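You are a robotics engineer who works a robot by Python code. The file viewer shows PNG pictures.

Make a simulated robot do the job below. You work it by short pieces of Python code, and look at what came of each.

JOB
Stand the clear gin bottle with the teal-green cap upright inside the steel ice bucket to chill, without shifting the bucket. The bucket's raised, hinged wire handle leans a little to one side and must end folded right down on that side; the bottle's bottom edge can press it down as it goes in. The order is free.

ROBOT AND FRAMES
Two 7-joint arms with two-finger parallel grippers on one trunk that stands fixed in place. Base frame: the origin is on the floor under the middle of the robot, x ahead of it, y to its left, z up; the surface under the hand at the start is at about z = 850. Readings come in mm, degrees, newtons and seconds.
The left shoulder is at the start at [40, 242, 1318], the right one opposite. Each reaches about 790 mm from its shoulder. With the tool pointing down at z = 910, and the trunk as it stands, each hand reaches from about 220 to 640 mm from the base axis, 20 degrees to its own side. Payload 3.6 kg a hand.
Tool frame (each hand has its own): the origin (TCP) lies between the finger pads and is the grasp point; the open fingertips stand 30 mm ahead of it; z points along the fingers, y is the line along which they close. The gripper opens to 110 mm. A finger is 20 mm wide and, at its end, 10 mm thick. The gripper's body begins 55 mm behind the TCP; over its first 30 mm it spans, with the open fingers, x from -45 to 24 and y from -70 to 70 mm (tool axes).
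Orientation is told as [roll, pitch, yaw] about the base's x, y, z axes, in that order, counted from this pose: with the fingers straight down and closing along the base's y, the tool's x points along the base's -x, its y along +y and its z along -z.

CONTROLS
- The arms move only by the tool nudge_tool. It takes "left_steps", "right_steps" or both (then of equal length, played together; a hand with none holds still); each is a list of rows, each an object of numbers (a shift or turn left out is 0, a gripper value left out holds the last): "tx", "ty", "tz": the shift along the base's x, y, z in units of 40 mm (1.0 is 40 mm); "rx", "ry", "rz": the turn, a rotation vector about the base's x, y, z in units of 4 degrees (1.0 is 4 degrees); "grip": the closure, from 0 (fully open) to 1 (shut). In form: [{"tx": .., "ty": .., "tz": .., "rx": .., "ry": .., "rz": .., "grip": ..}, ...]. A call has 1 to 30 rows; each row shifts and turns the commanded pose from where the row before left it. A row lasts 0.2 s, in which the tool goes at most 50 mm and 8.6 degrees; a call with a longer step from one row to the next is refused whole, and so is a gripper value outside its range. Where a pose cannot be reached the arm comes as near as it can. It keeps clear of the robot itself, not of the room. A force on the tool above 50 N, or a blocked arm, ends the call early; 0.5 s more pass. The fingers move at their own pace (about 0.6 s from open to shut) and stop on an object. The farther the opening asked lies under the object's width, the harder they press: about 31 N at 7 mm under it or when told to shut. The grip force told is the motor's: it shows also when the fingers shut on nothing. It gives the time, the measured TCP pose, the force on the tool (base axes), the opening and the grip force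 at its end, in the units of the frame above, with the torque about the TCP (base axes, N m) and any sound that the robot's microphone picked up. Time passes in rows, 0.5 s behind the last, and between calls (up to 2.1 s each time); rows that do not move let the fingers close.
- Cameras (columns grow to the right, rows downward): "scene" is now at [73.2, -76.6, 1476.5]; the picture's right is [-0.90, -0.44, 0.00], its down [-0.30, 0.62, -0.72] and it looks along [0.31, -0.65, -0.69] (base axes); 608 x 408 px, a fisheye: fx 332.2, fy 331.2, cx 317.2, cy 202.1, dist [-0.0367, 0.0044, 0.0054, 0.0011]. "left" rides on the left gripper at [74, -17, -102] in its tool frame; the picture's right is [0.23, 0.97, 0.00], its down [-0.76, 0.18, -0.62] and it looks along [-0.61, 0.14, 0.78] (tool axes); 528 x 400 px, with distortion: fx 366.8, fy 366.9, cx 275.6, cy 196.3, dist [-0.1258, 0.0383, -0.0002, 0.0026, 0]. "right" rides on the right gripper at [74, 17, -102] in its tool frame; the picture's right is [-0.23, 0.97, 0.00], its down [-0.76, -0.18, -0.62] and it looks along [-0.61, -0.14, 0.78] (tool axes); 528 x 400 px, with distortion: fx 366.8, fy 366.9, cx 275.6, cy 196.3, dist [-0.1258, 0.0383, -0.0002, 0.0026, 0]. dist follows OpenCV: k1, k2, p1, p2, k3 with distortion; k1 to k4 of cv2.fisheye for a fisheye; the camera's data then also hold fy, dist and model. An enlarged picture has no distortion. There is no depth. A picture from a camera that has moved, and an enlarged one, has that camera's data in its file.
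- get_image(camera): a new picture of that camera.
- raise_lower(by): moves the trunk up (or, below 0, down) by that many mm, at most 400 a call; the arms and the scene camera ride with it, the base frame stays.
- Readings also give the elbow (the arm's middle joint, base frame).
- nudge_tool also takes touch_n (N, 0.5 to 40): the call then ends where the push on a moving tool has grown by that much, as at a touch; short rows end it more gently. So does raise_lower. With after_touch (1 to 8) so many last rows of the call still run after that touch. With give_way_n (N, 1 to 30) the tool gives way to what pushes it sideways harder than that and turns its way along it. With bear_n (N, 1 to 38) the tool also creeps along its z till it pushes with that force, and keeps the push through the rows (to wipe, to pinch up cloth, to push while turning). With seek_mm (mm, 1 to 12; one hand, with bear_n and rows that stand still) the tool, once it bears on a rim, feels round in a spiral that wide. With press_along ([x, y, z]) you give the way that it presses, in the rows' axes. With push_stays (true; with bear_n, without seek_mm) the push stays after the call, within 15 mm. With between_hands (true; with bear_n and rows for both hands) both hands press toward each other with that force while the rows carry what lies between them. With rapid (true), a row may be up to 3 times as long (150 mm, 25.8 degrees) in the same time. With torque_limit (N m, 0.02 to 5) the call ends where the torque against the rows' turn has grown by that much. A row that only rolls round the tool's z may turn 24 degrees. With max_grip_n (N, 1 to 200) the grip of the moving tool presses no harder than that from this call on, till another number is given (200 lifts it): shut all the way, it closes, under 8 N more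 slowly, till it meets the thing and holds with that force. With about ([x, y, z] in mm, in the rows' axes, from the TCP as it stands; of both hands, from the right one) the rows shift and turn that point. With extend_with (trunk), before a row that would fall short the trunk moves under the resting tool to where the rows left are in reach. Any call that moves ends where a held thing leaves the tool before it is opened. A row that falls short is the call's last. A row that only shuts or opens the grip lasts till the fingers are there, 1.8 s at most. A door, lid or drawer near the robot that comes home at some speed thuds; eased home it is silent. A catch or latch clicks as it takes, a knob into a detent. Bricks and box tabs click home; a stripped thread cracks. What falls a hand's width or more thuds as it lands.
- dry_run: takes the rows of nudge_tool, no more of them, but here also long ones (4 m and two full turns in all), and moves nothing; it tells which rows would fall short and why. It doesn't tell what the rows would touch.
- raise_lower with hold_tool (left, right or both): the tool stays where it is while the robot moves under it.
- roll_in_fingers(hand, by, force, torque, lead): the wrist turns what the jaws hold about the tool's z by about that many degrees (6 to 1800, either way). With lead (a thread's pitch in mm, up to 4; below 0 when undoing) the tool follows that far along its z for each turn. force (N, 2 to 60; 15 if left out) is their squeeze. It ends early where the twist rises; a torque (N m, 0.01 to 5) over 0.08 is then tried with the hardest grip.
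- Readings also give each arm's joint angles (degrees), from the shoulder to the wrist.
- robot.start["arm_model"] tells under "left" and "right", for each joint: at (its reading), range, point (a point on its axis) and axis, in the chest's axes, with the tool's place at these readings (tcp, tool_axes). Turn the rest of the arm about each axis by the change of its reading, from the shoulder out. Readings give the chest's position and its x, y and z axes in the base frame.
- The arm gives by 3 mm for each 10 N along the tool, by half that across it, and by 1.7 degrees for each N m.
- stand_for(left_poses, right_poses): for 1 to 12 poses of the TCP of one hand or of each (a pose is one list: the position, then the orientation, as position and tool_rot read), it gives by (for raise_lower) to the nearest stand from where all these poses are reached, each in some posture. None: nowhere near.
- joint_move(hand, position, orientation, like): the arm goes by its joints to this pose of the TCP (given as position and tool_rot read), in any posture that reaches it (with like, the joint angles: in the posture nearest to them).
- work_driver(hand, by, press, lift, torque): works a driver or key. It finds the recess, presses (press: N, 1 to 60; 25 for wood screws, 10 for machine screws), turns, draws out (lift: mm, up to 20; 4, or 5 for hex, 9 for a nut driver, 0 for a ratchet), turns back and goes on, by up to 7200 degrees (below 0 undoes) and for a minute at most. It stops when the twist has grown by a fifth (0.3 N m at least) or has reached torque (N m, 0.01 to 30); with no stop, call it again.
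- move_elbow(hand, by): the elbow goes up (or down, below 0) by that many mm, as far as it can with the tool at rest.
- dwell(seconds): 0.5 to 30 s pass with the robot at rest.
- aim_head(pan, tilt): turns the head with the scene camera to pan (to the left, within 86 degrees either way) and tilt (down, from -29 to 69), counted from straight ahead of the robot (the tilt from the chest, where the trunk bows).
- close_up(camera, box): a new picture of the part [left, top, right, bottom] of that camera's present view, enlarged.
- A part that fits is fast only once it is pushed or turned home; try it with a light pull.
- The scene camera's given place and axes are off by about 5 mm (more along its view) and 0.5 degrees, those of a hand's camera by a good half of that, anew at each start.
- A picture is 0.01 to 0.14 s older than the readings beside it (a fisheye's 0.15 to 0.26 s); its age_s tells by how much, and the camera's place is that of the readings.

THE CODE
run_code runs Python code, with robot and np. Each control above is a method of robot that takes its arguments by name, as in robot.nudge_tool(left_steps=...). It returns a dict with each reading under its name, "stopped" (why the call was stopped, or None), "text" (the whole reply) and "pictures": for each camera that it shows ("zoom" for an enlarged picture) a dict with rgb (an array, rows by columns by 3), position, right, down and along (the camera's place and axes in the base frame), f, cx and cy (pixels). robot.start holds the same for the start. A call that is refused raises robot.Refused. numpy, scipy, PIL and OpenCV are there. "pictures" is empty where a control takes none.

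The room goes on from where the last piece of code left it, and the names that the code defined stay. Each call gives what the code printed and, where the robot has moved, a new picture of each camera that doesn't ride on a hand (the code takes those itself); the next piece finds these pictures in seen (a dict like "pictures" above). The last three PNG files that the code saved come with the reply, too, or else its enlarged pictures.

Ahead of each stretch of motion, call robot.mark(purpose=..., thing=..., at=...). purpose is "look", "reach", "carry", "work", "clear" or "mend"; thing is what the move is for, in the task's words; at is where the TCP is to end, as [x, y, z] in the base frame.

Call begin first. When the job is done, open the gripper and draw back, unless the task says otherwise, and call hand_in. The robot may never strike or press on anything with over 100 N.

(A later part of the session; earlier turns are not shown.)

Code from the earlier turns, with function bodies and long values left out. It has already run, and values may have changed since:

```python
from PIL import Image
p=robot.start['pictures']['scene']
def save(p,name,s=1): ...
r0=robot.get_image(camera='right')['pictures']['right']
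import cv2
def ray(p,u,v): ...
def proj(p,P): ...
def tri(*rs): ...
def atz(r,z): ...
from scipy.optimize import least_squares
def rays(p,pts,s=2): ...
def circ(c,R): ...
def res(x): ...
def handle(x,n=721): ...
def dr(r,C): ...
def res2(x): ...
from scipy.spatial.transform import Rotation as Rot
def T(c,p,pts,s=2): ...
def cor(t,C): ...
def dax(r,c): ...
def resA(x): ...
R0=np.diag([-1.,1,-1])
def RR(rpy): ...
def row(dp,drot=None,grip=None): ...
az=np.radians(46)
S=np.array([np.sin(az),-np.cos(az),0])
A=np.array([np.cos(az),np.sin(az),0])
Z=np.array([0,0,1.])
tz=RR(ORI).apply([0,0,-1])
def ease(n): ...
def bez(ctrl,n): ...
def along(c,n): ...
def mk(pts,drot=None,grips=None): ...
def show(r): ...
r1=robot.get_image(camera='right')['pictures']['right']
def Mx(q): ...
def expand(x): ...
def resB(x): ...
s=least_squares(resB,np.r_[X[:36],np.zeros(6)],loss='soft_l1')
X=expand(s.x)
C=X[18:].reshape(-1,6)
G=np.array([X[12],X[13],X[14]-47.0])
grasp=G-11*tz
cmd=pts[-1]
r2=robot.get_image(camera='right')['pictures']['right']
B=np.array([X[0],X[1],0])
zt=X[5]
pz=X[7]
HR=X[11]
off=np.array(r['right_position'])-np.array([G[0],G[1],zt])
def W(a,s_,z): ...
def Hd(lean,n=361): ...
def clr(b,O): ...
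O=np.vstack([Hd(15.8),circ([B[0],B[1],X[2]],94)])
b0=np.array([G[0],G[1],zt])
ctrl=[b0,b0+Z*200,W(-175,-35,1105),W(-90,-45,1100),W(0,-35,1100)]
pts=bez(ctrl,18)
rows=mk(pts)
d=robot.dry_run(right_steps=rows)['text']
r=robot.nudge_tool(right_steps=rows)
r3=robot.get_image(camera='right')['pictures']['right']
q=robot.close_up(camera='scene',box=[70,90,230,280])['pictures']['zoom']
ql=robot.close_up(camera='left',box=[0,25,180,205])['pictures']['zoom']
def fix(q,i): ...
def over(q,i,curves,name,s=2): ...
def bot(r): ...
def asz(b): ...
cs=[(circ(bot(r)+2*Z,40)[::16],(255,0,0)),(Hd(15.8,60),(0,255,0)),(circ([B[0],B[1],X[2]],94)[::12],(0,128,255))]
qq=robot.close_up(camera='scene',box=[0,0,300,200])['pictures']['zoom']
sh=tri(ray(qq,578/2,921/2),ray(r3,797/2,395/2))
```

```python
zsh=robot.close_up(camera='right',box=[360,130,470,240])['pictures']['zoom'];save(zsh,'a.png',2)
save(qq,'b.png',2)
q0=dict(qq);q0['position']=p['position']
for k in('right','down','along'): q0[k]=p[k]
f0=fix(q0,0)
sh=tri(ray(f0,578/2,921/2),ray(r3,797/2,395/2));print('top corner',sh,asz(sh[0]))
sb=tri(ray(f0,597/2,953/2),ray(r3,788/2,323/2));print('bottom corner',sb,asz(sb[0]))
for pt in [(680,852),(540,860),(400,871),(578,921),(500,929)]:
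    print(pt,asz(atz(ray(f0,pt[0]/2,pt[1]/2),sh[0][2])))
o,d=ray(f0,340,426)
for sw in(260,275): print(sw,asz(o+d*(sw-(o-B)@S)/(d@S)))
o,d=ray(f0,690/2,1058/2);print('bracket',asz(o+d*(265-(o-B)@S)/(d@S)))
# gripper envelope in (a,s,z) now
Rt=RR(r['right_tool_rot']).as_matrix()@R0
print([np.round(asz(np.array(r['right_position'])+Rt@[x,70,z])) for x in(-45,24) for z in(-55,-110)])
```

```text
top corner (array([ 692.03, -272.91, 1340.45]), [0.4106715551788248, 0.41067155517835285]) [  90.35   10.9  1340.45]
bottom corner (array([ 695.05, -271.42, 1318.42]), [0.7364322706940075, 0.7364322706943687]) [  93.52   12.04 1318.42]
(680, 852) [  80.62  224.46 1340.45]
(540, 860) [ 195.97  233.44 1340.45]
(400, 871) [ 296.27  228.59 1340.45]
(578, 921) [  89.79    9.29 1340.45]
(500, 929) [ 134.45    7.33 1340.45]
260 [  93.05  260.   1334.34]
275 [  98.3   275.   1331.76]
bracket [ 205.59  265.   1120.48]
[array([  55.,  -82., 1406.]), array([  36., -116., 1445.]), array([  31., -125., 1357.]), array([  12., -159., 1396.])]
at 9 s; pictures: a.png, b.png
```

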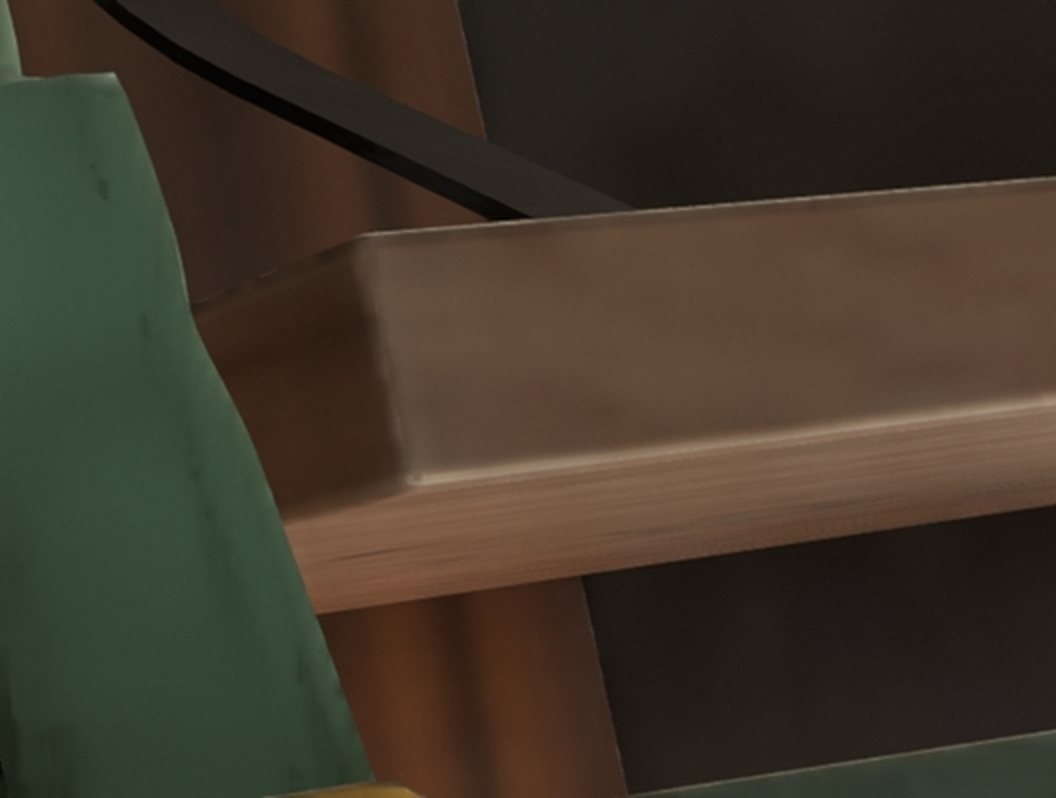

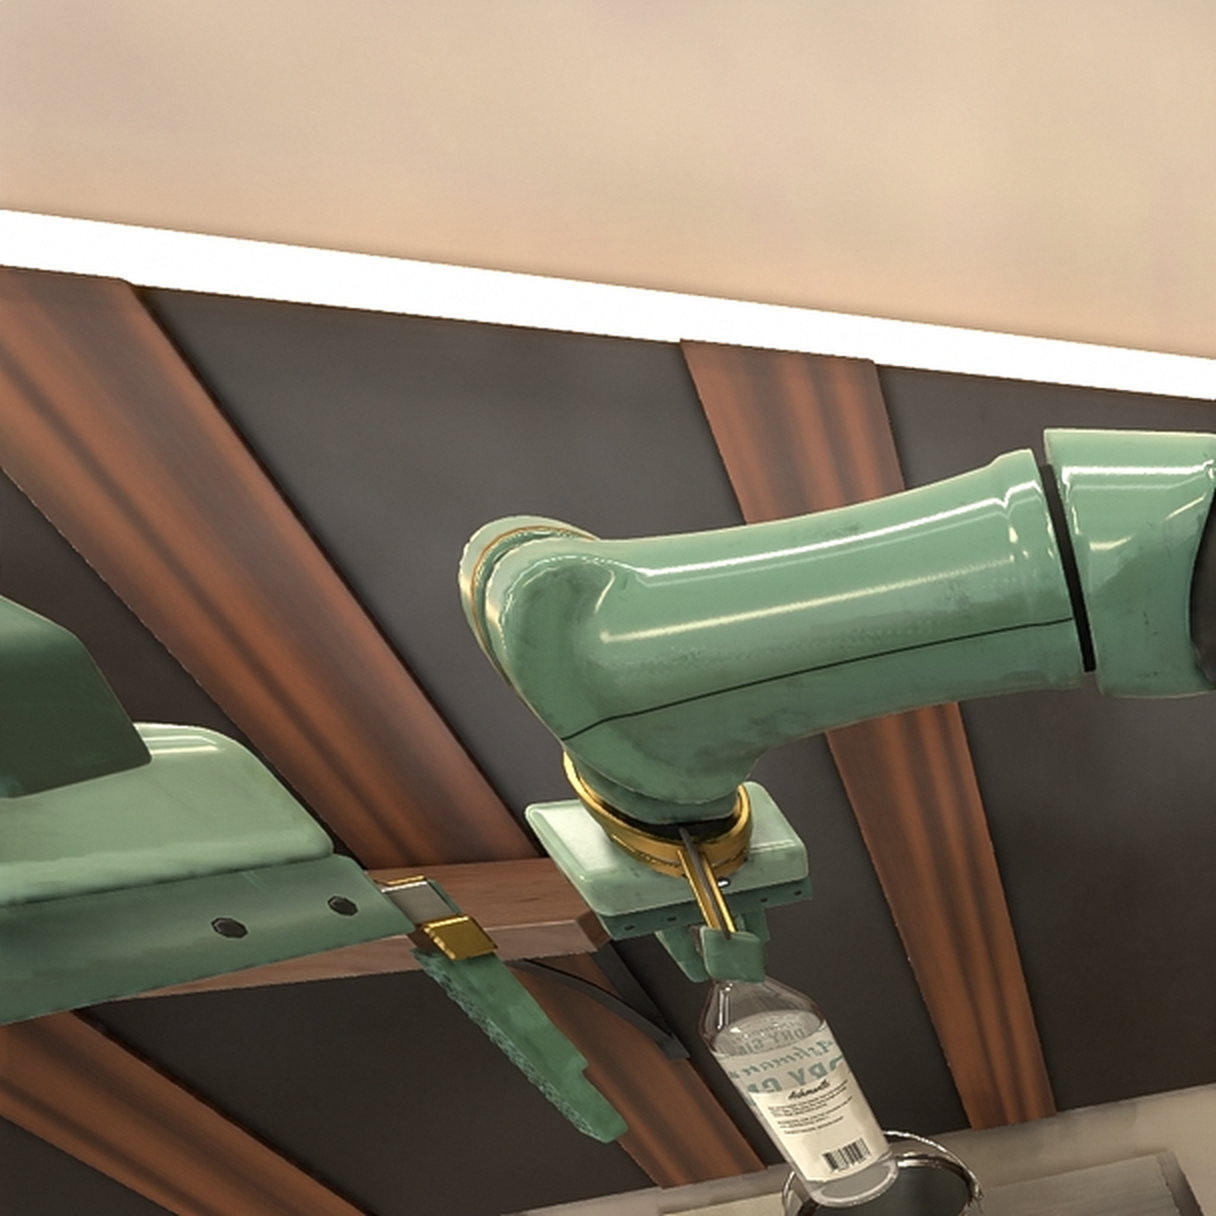

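```python
b=bot(r);pts=bez([b,W(0,-5,1099),W(0,20,1091)],12)
robot.mark(purpose='work',thing="bucket's wire handle",at=[float(v) for v in pts[-1]+off])
r=robot.nudge_tool(right_steps=mk(pts),touch_n=2.5);print(r['text']);print(asz(bot(r)))
def look(leans,box=[85,130,225,280]):
    global q,ql
    q=robot.close_up(camera='scene',box=box)['pictures']['zoom'];ql=robot.close_up(camera='left',box=[0,25,180,205])['pictures']['zoom']
    cs=[(circ(bot(r)+2*Z,40)[::32],(255,0,0)),(circ([B[0],B[1],X[2]],94)[::16],(0,128,255)),(circ([B[0],B[1],zt+1],X[6])[::24],(0,128,255))]+[(Hd(l,50),(0,255,0)) for l in leans]
    over(q,0,cs,'a.png');over(ql,2,cs,'b.png')
look([39])
```

```text
time_s: 12.6
left_position: [405.1, -80.2, 1357.5]
left_tool_rot: [0.0, 0.1, 0.1]
left_ft_force: [0.5, -0.2, -0.1]
left_moment: [0.0, -0.03, 0.0]
left_opening: 110.0
left_finger_force: 0.0
left_joint angles: [124.5, -5.6, -88.3, 65.0, 164.0, -126.4, 118.8]
left_elbow: [304.2, 181.9, 1476.0]
right_position: [627.8, -343.5, 1326.6]
right_tool_rot: [0.1, -44.7, -15.1]
right_ft_force: [-0.6, 0.2, -11.3]
right_moment: [0.0, 0.13, -0.01]
right_opening: 29.6
right_finger_force: 30.7
right_joint angles: [-44.9, 138.1, 51.0, 84.4, 101.9, -67.2, 76.7]
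right_elbow: [238.5, -431.1, 1473.9]
right joints allow a turn about the tool's z of: [100.0, -250.0]
trunk travel left (down, up): [-433.0, 331.0]
chest position: [22.4, -2.2, 1318.7]
chest axes: [[0.9984, 0.0, -0.0568], [0.0, 1.0, 0.0007], [0.0568, -0.0007, 0.9984]]
head pan, tilt: [-64.1, 43.8]
[  -0.97   19.63 1090.71]
at 13 s; pictures: scene, a.png, b.png
```

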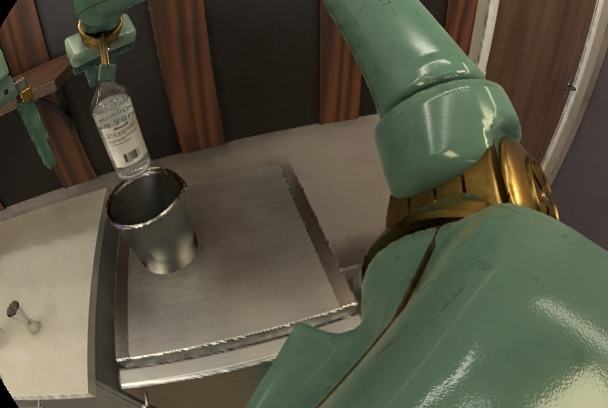

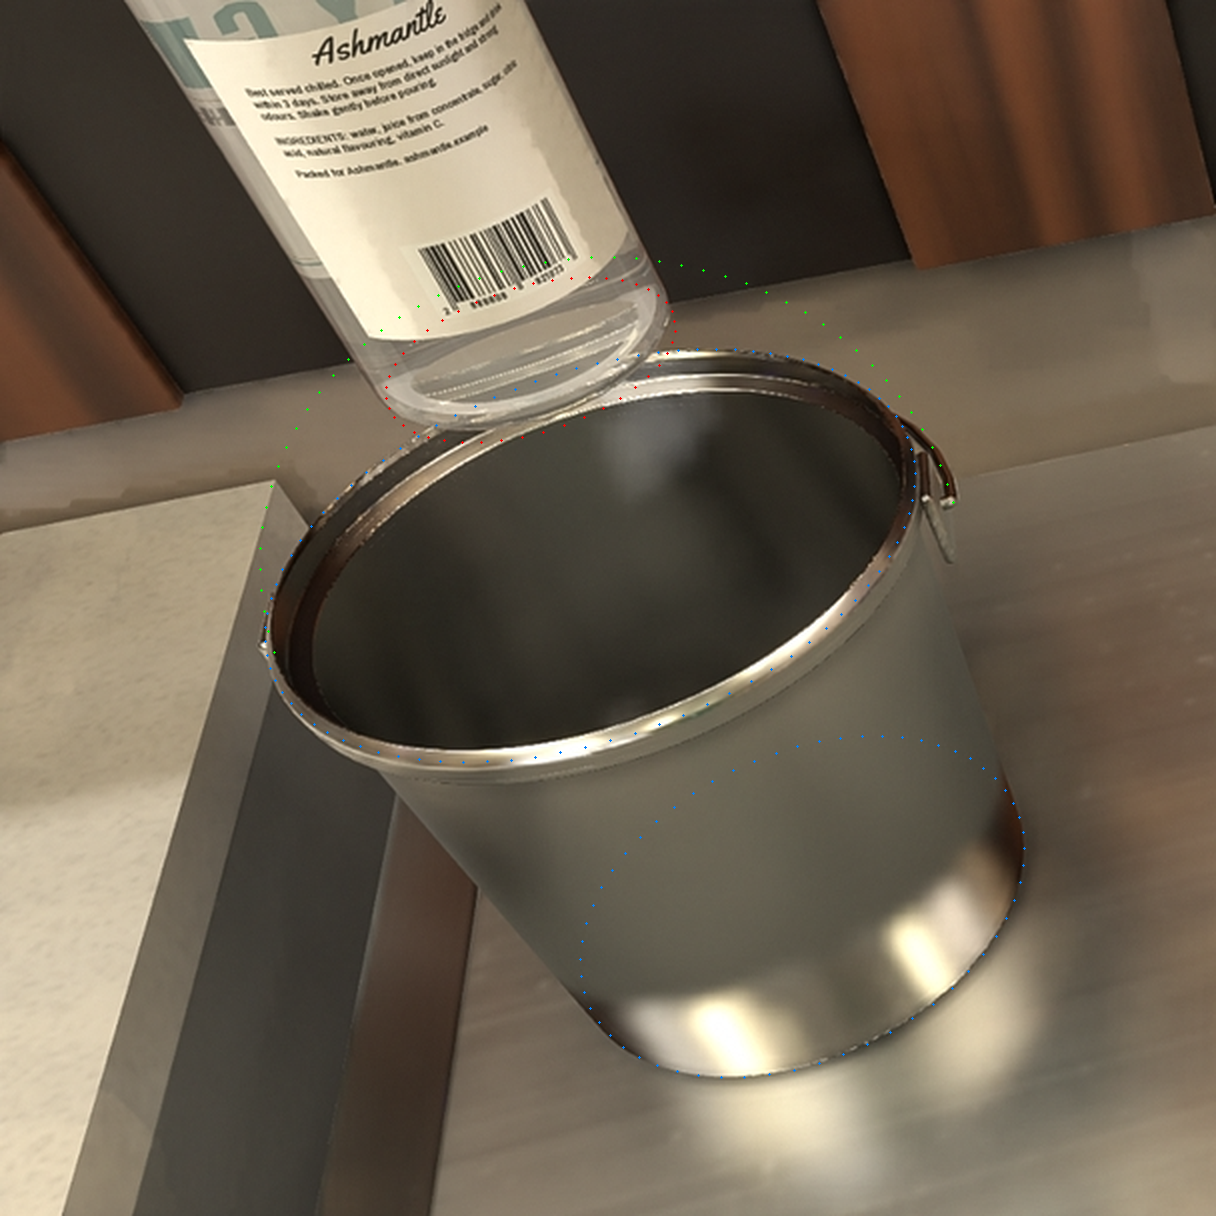

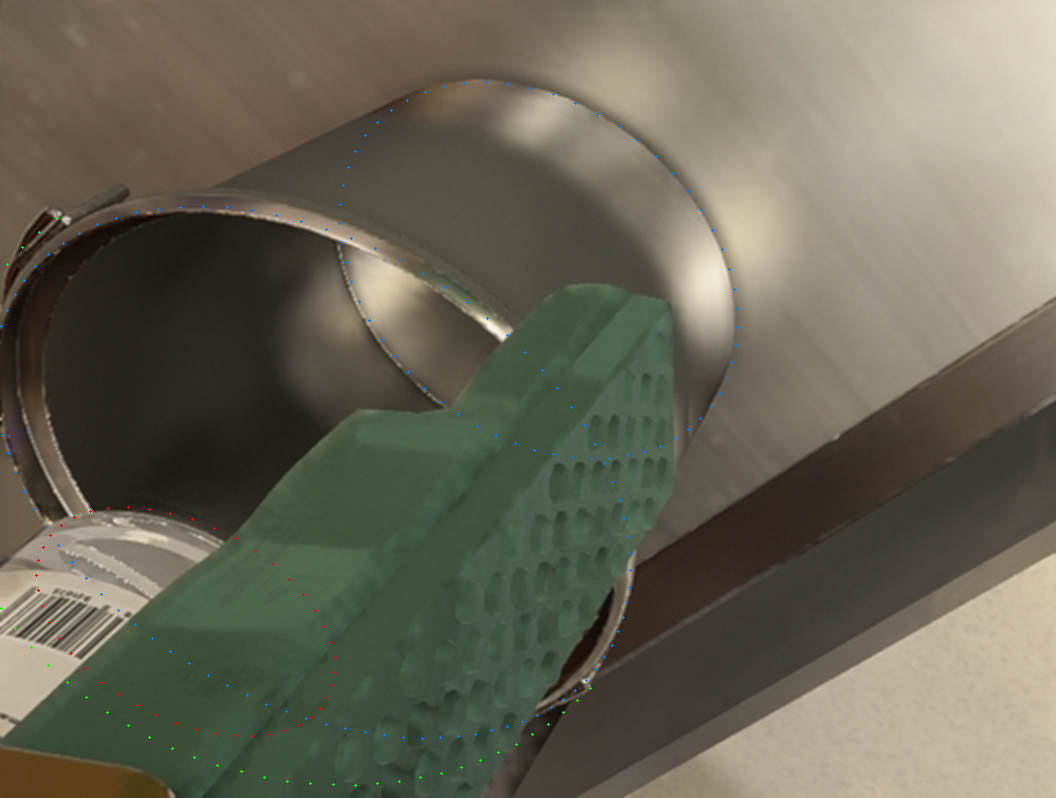

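```python
def hinge():
    qa=robot.close_up(camera='scene',box=[165,165,205,205])['pictures']['zoom']
    cs=[(Hd(l,60)[35:],c) for l,c in((70,(255,0,0)),(80,(255,255,0)),(90,(0,255,0)),(100,(0,255,255)),(110,(255,0,255)))]
    over(qa,0,cs,'a.png');save(qa,'b.png',2);return qa
qa=hinge()
```

```text
at 13 s; pictures: a.png, b.png
```

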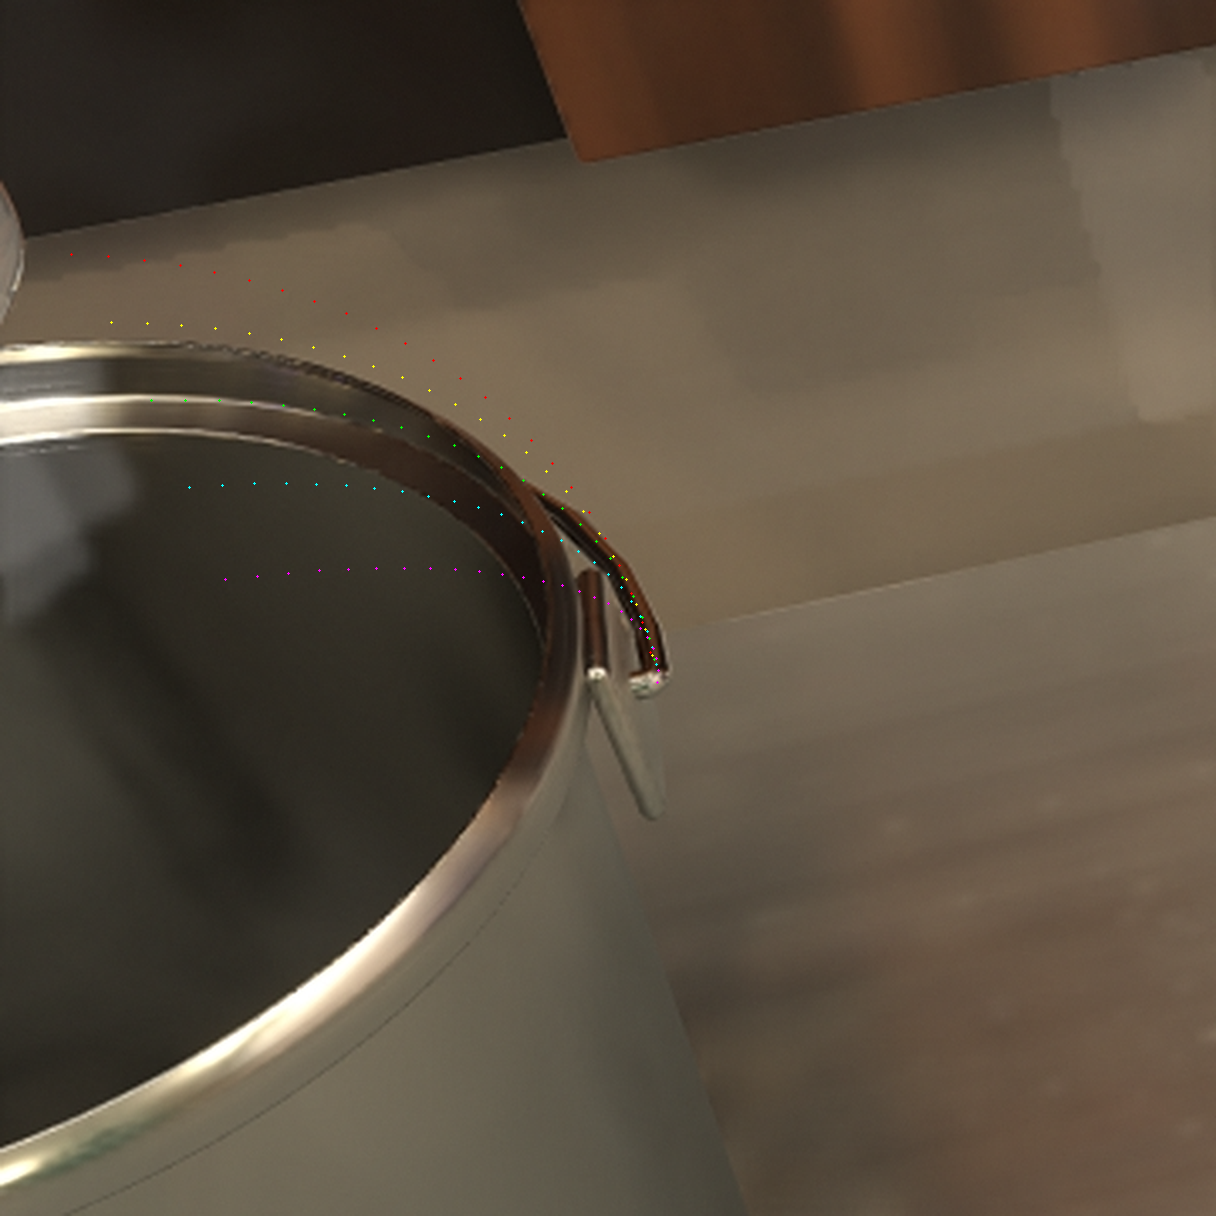

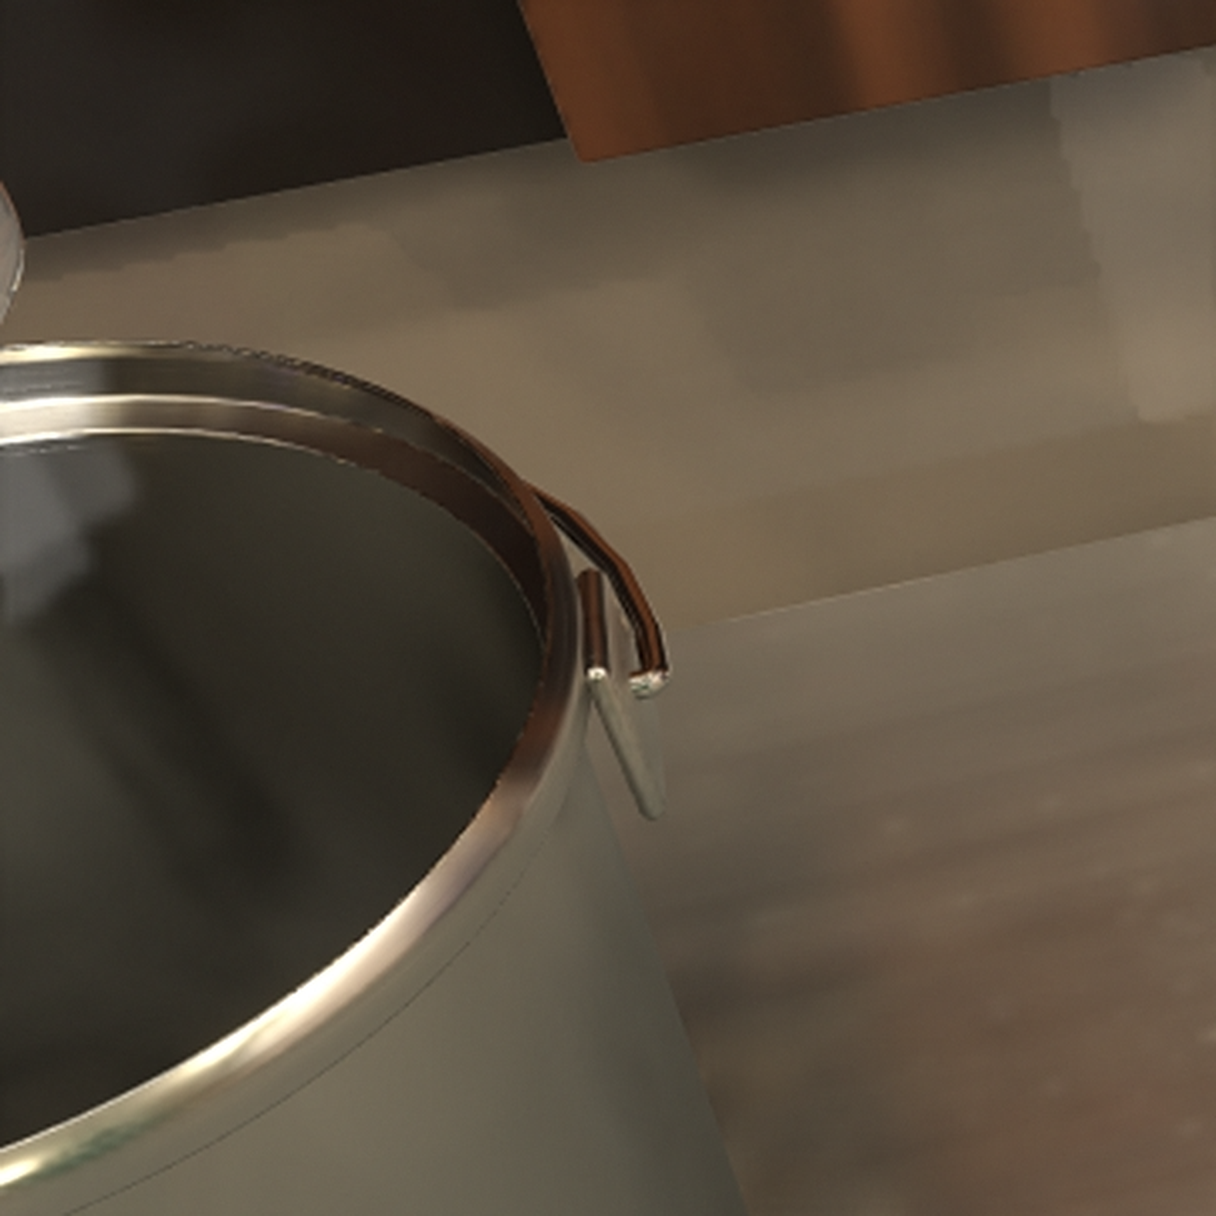

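```python
b=bot(r);pts=bez([b,W(0,3,1030),W(0,0,960),W(0,0,866)],13);rows=mk(pts)
d=robot.dry_run(right_steps=rows+[row([0,0,-22])])['text'];print(d);assert 'every row' in d
robot.mark(purpose='carry',thing='gin bottle',at=[float(v) for v in W(0,0,zt+3)+off])
r=robot.nudge_tool(right_steps=rows);show(r);print(asz(bot(r)))
if r['stopped'] is None and r['right_ft_force'][2]<-9:
    r=robot.nudge_tool(right_steps=[row([0,0,-3])]*8,touch_n=5);show(r);print(asz(bot(r)))
r4=robot.get_image(camera='right')['pictures']['right'];save(r4,'c.png',2)
look([92])
```

```text
every row is in reach
{'stopped': None, 'time_s': 15.6, 'right_position': [614.0, -329.7, 1103.2], 'right_tool_rot': [0.1, -44.8, -15.2], 'right_ft_force': [0.0, -0.4, -11.0], 'right_moment': [0.05, 0.12, -0.01], 'right_opening': 29.5, 'right_finger_force': 30.8, 'right_joint angles': [-67.2, 137.6, 45.0, 93.5, 63.1, -52.8, 106.4], 'right_elbow': [278.9, -436.7, 1379.4], "right joints allow a turn about the tool's z of": [60.0, -280.0], 'chest position': [21.6, -1.2, 1320.5]}
[ -0.63   0.12 867.31]
{'stopped': "stopped in row 8 (right hand): the force on the tool changed by as much as was asked; the commanded pose now lies on the row's line, as far along as the tool got", 'time_s': 17.7, 'right_position': [613.7, -329.7, 1086.4], 'right_tool_rot': [0.4, -45.2, -15.3], 'right_ft_force': [-0.1, 0.2, -7.5], 'right_moment': [0.09, 0.04, -0.01], 'right_opening': 29.5, 'right_finger_force': 31.4, 'right_joint angles': [-65.7, 140.8, 38.5, 92.8, 59.4, -48.1, 111.9], 'right_elbow': [285.1, -424.3, 1386.8], "right joints allow a turn about the tool's z of": [60.0, -290.0], 'chest position': [21.1, -0.7, 1318.6]}
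[ -0.84  -0.1  850.51]
at 18 s; pictures: scene, c.png, a.png, b.png
```

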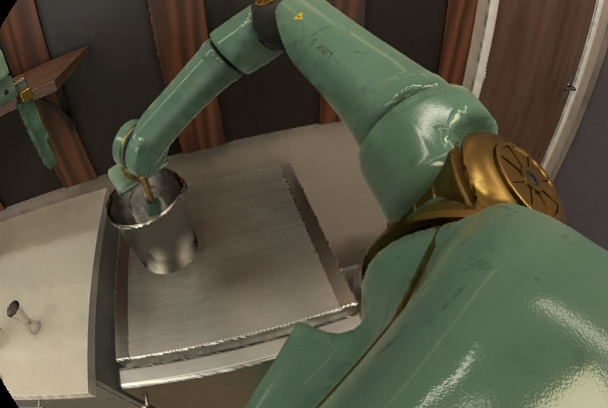

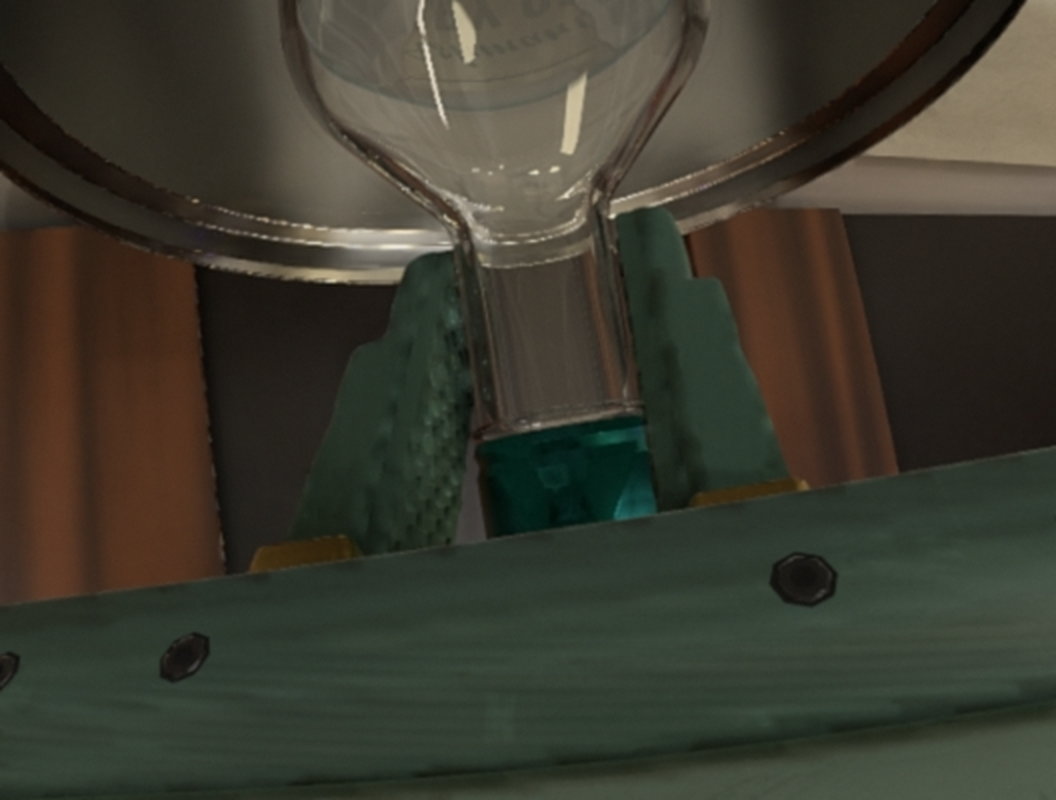

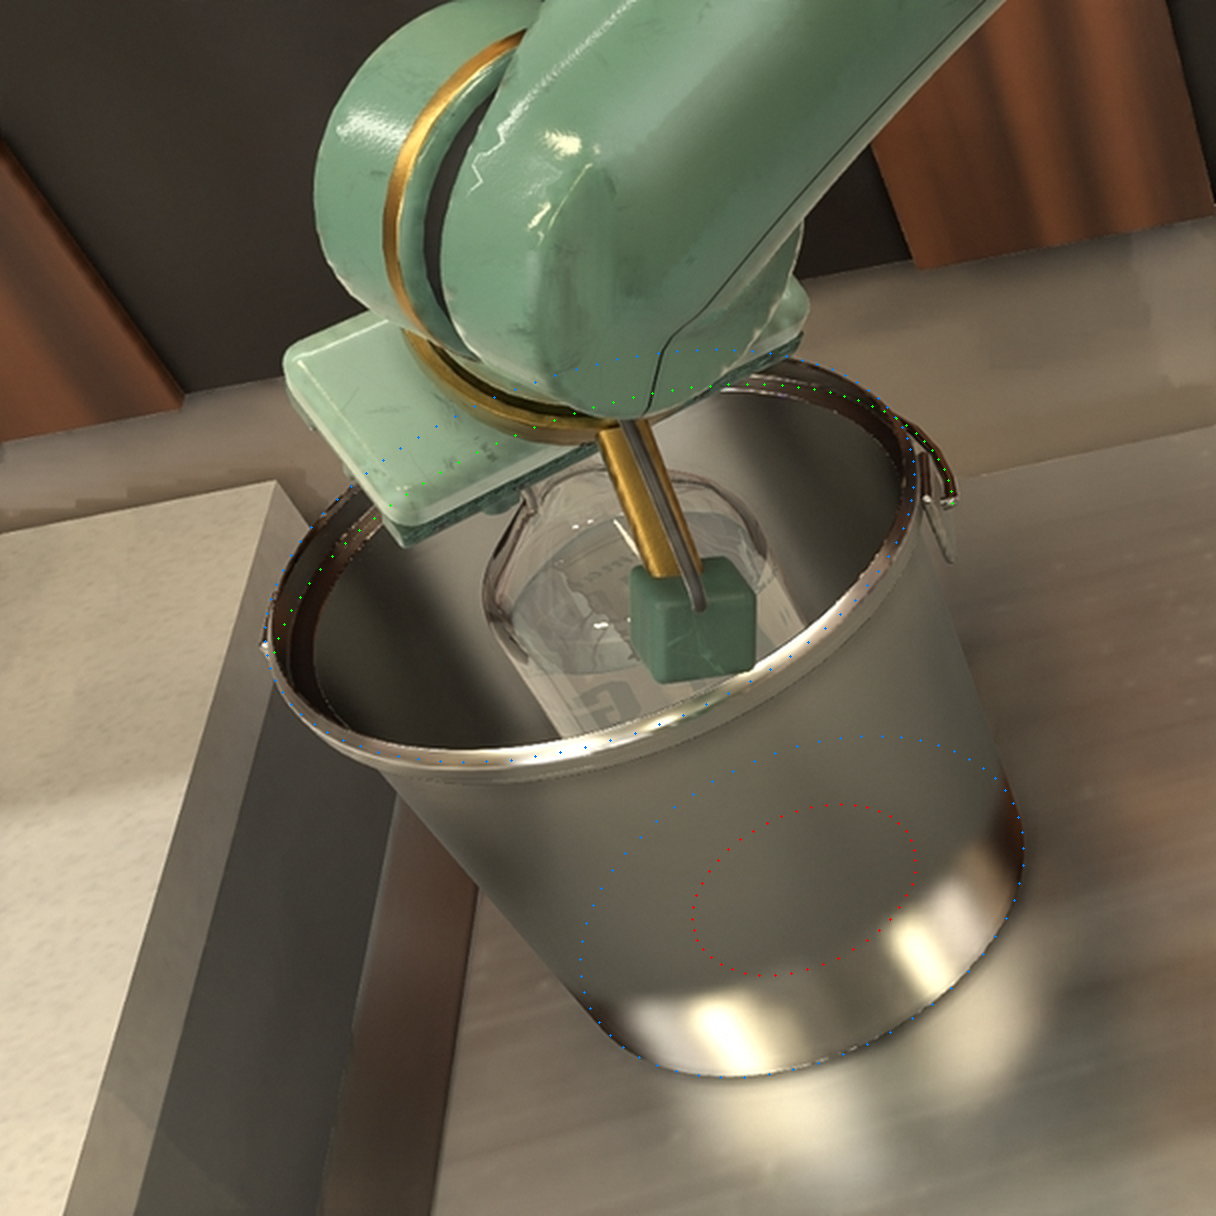

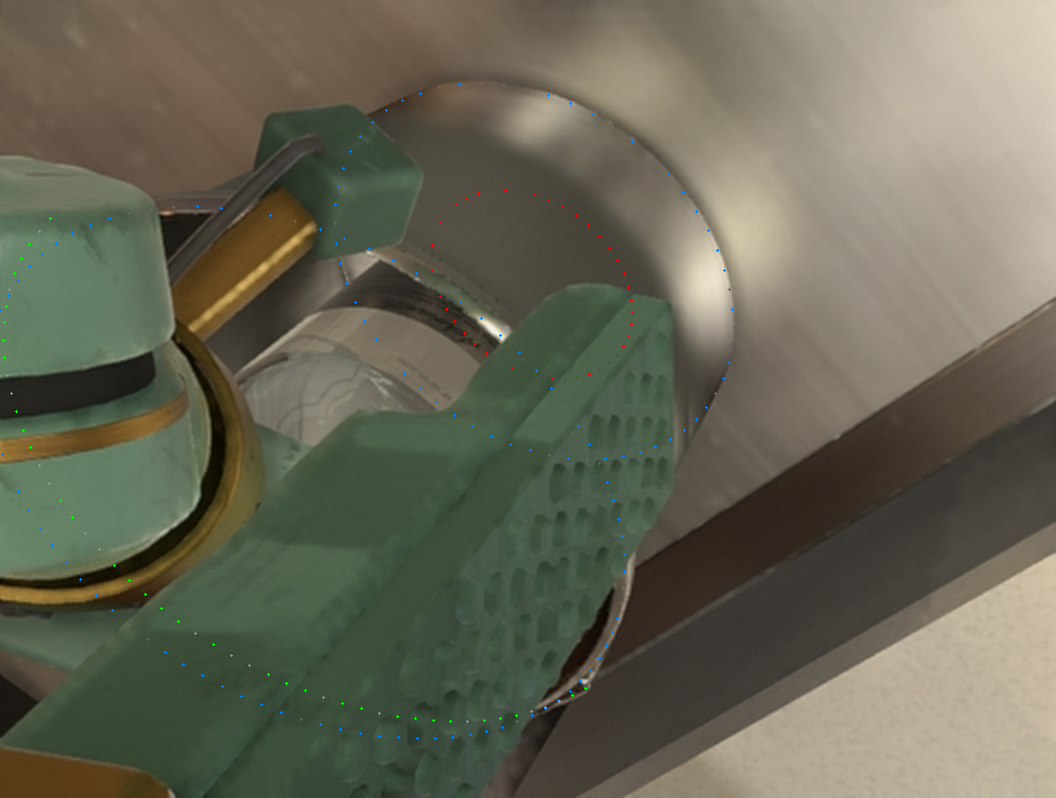

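```python
P=np.array(r['right_position'])-1.5*Z
end=P-160*tz+np.array([0,-55,0])
pts=bez([P,P-110*tz,end],9)
rows=[row([0,0,-1.5]),{'grip':0.4}]+mk(pts,None,[.3,.2,.1,0,0,0,0,0,0])
d=robot.dry_run(right_steps=rows)['text'];print(d);assert 'every row' in d
robot.mark(purpose='clear',thing='gin bottle',at=[float(v) for v in end])
r=robot.nudge_tool(right_steps=rows);print(r['text'])
r5=robot.get_image(camera='right')['pictures']['right'];save(r5,'c.png',2)
q=robot.close_up(camera='scene',box=[85,130,225,280])['pictures']['zoom'];ql=robot.close_up(camera='left',box=[0,25,180,205])['pictures']['zoom']
cs=[(circ(W(0,0,X[14]+3.5),16.4)[::64],(255,0,0)),(circ([B[0],B[1],X[2]],94)[::16],(0,128,255)),(circ([B[0],B[1],zt+1],X[6])[::24],(0,128,255)),(Hd(92,50),(0,255,0))]
over(q,0,cs,'a.png');over(ql,2,cs,'b.png')
```

```text
every row is in reach
time_s: 21.2
left_position: [404.1, -78.2, 1358.8]
left_tool_rot: [0.0, 0.0, 0.1]
left_ft_force: [-0.8, 0.0, 0.5]
left_moment: [-0.01, 0.0, -0.03]
left_opening: 110.0
left_finger_force: 0.1
left_joint angles: [124.4, -5.6, -88.3, 65.1, 163.9, -126.3, 118.7]
left_elbow: [304.2, 181.9, 1476.0]
right_position: [505.5, -355.8, 1198.0]
right_tool_rot: [0.1, -45.0, -15.1]
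right_ft_force: [0.2, -0.4, 0.0]
right_moment: [0.0, -0.01, 0.01]
right_opening: 109.1
right_finger_force: 0.1
right_joint angles: [-37.0, 121.9, 31.6, 121.3, 72.2, -64.1, 105.5]
right_elbow: [173.5, -494.0, 1436.0]
right joints allow a turn about the tool's z of: [70.0, -290.0]
trunk travel left (down, up): [-433.0, 330.0]
chest position: [19.4, 0.5, 1318.8]
chest axes: [[0.9985, 0.0, -0.0553], [0.0, 1.0, 0.0002], [0.0553, -0.0002, 0.9985]]
head pan, tilt: [-64.1, 43.8]
at 21 s; pictures: scene, c.png, a.png, b.png
```

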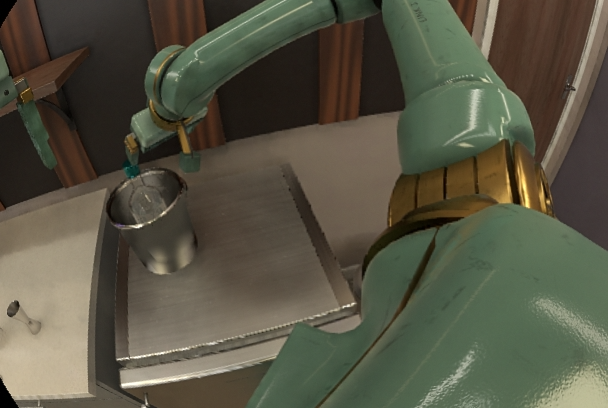

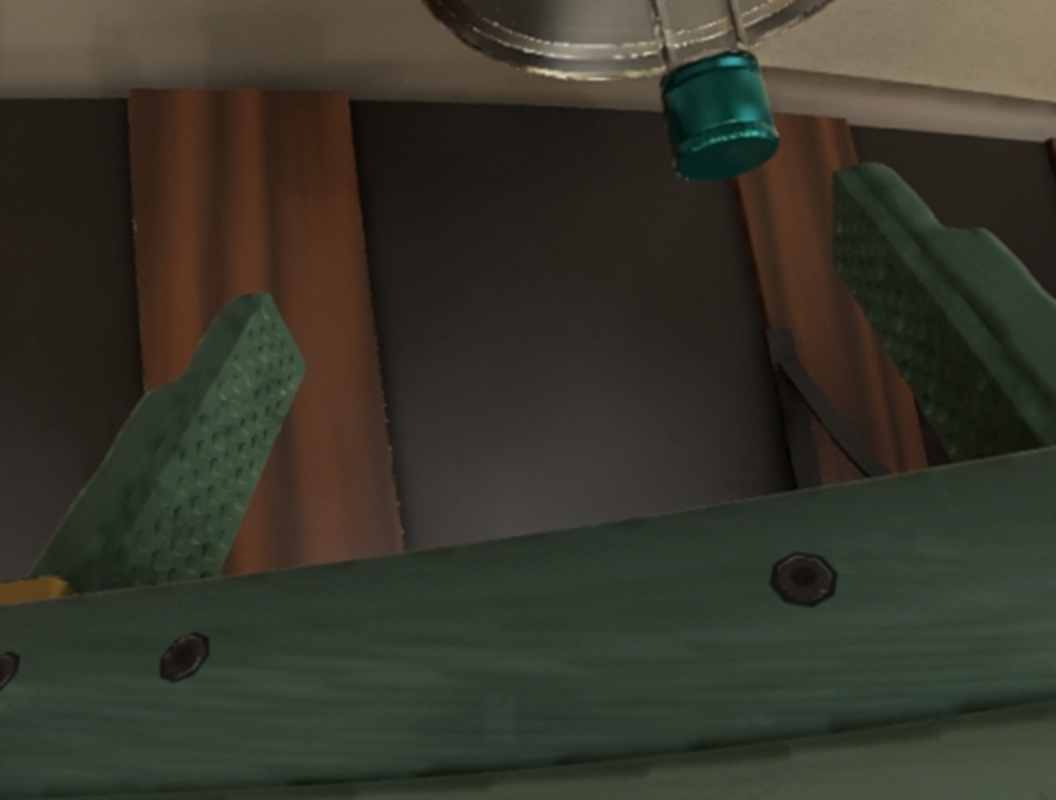

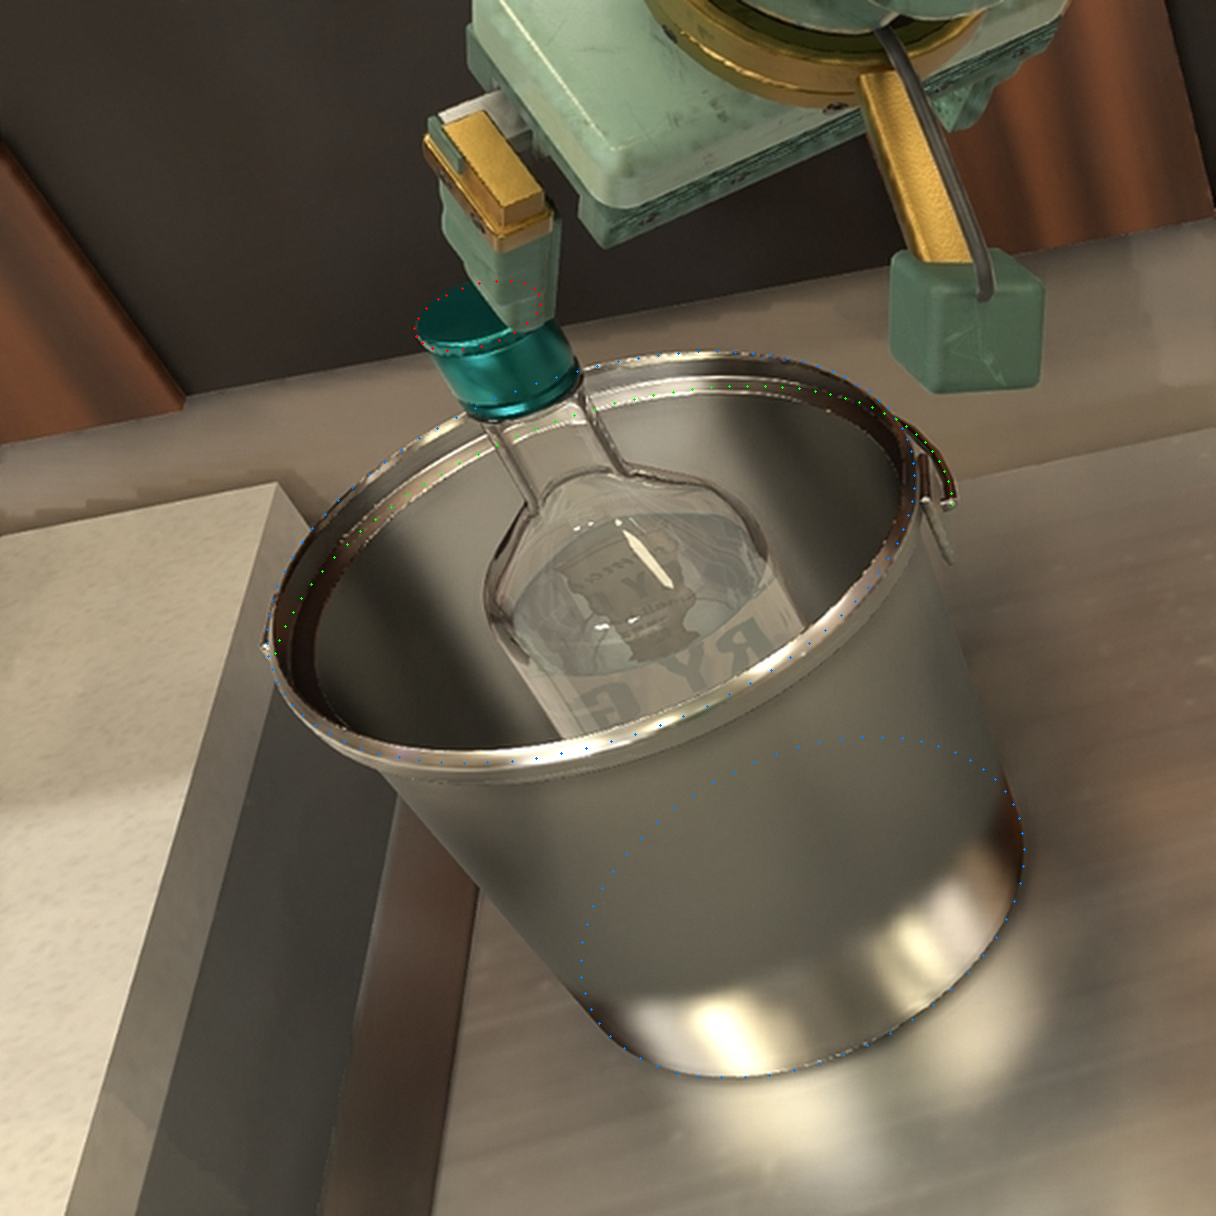

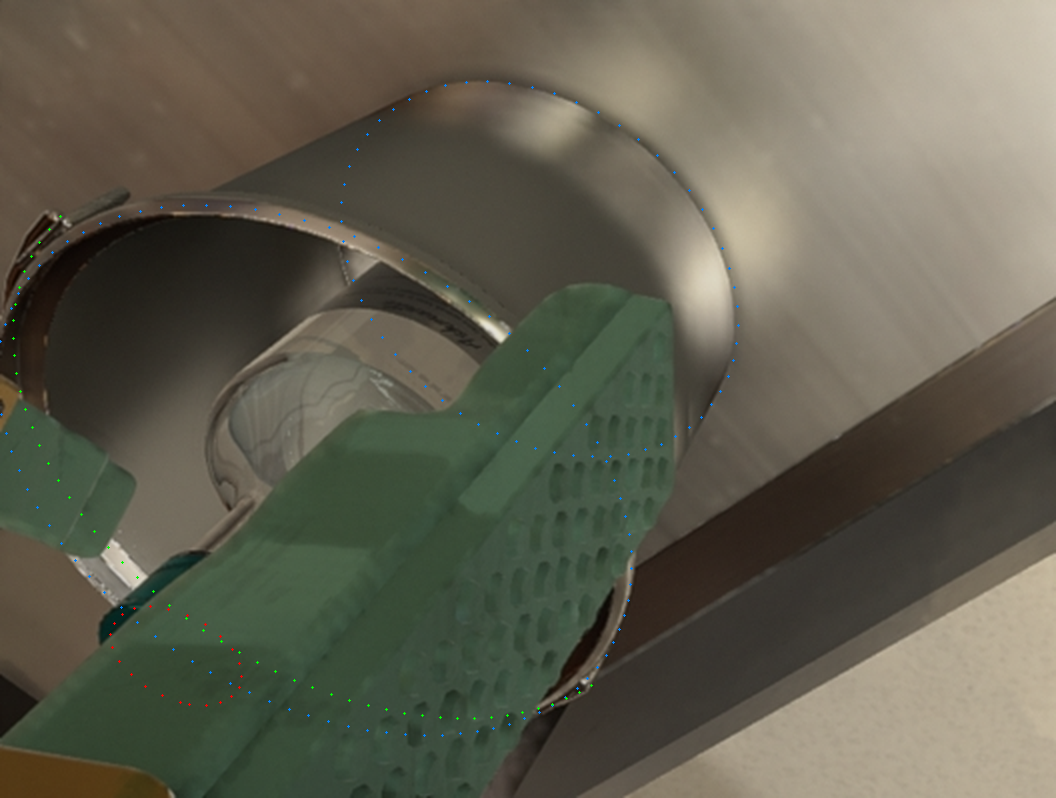

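Request:
hand_in()

```text
Handed in.
```

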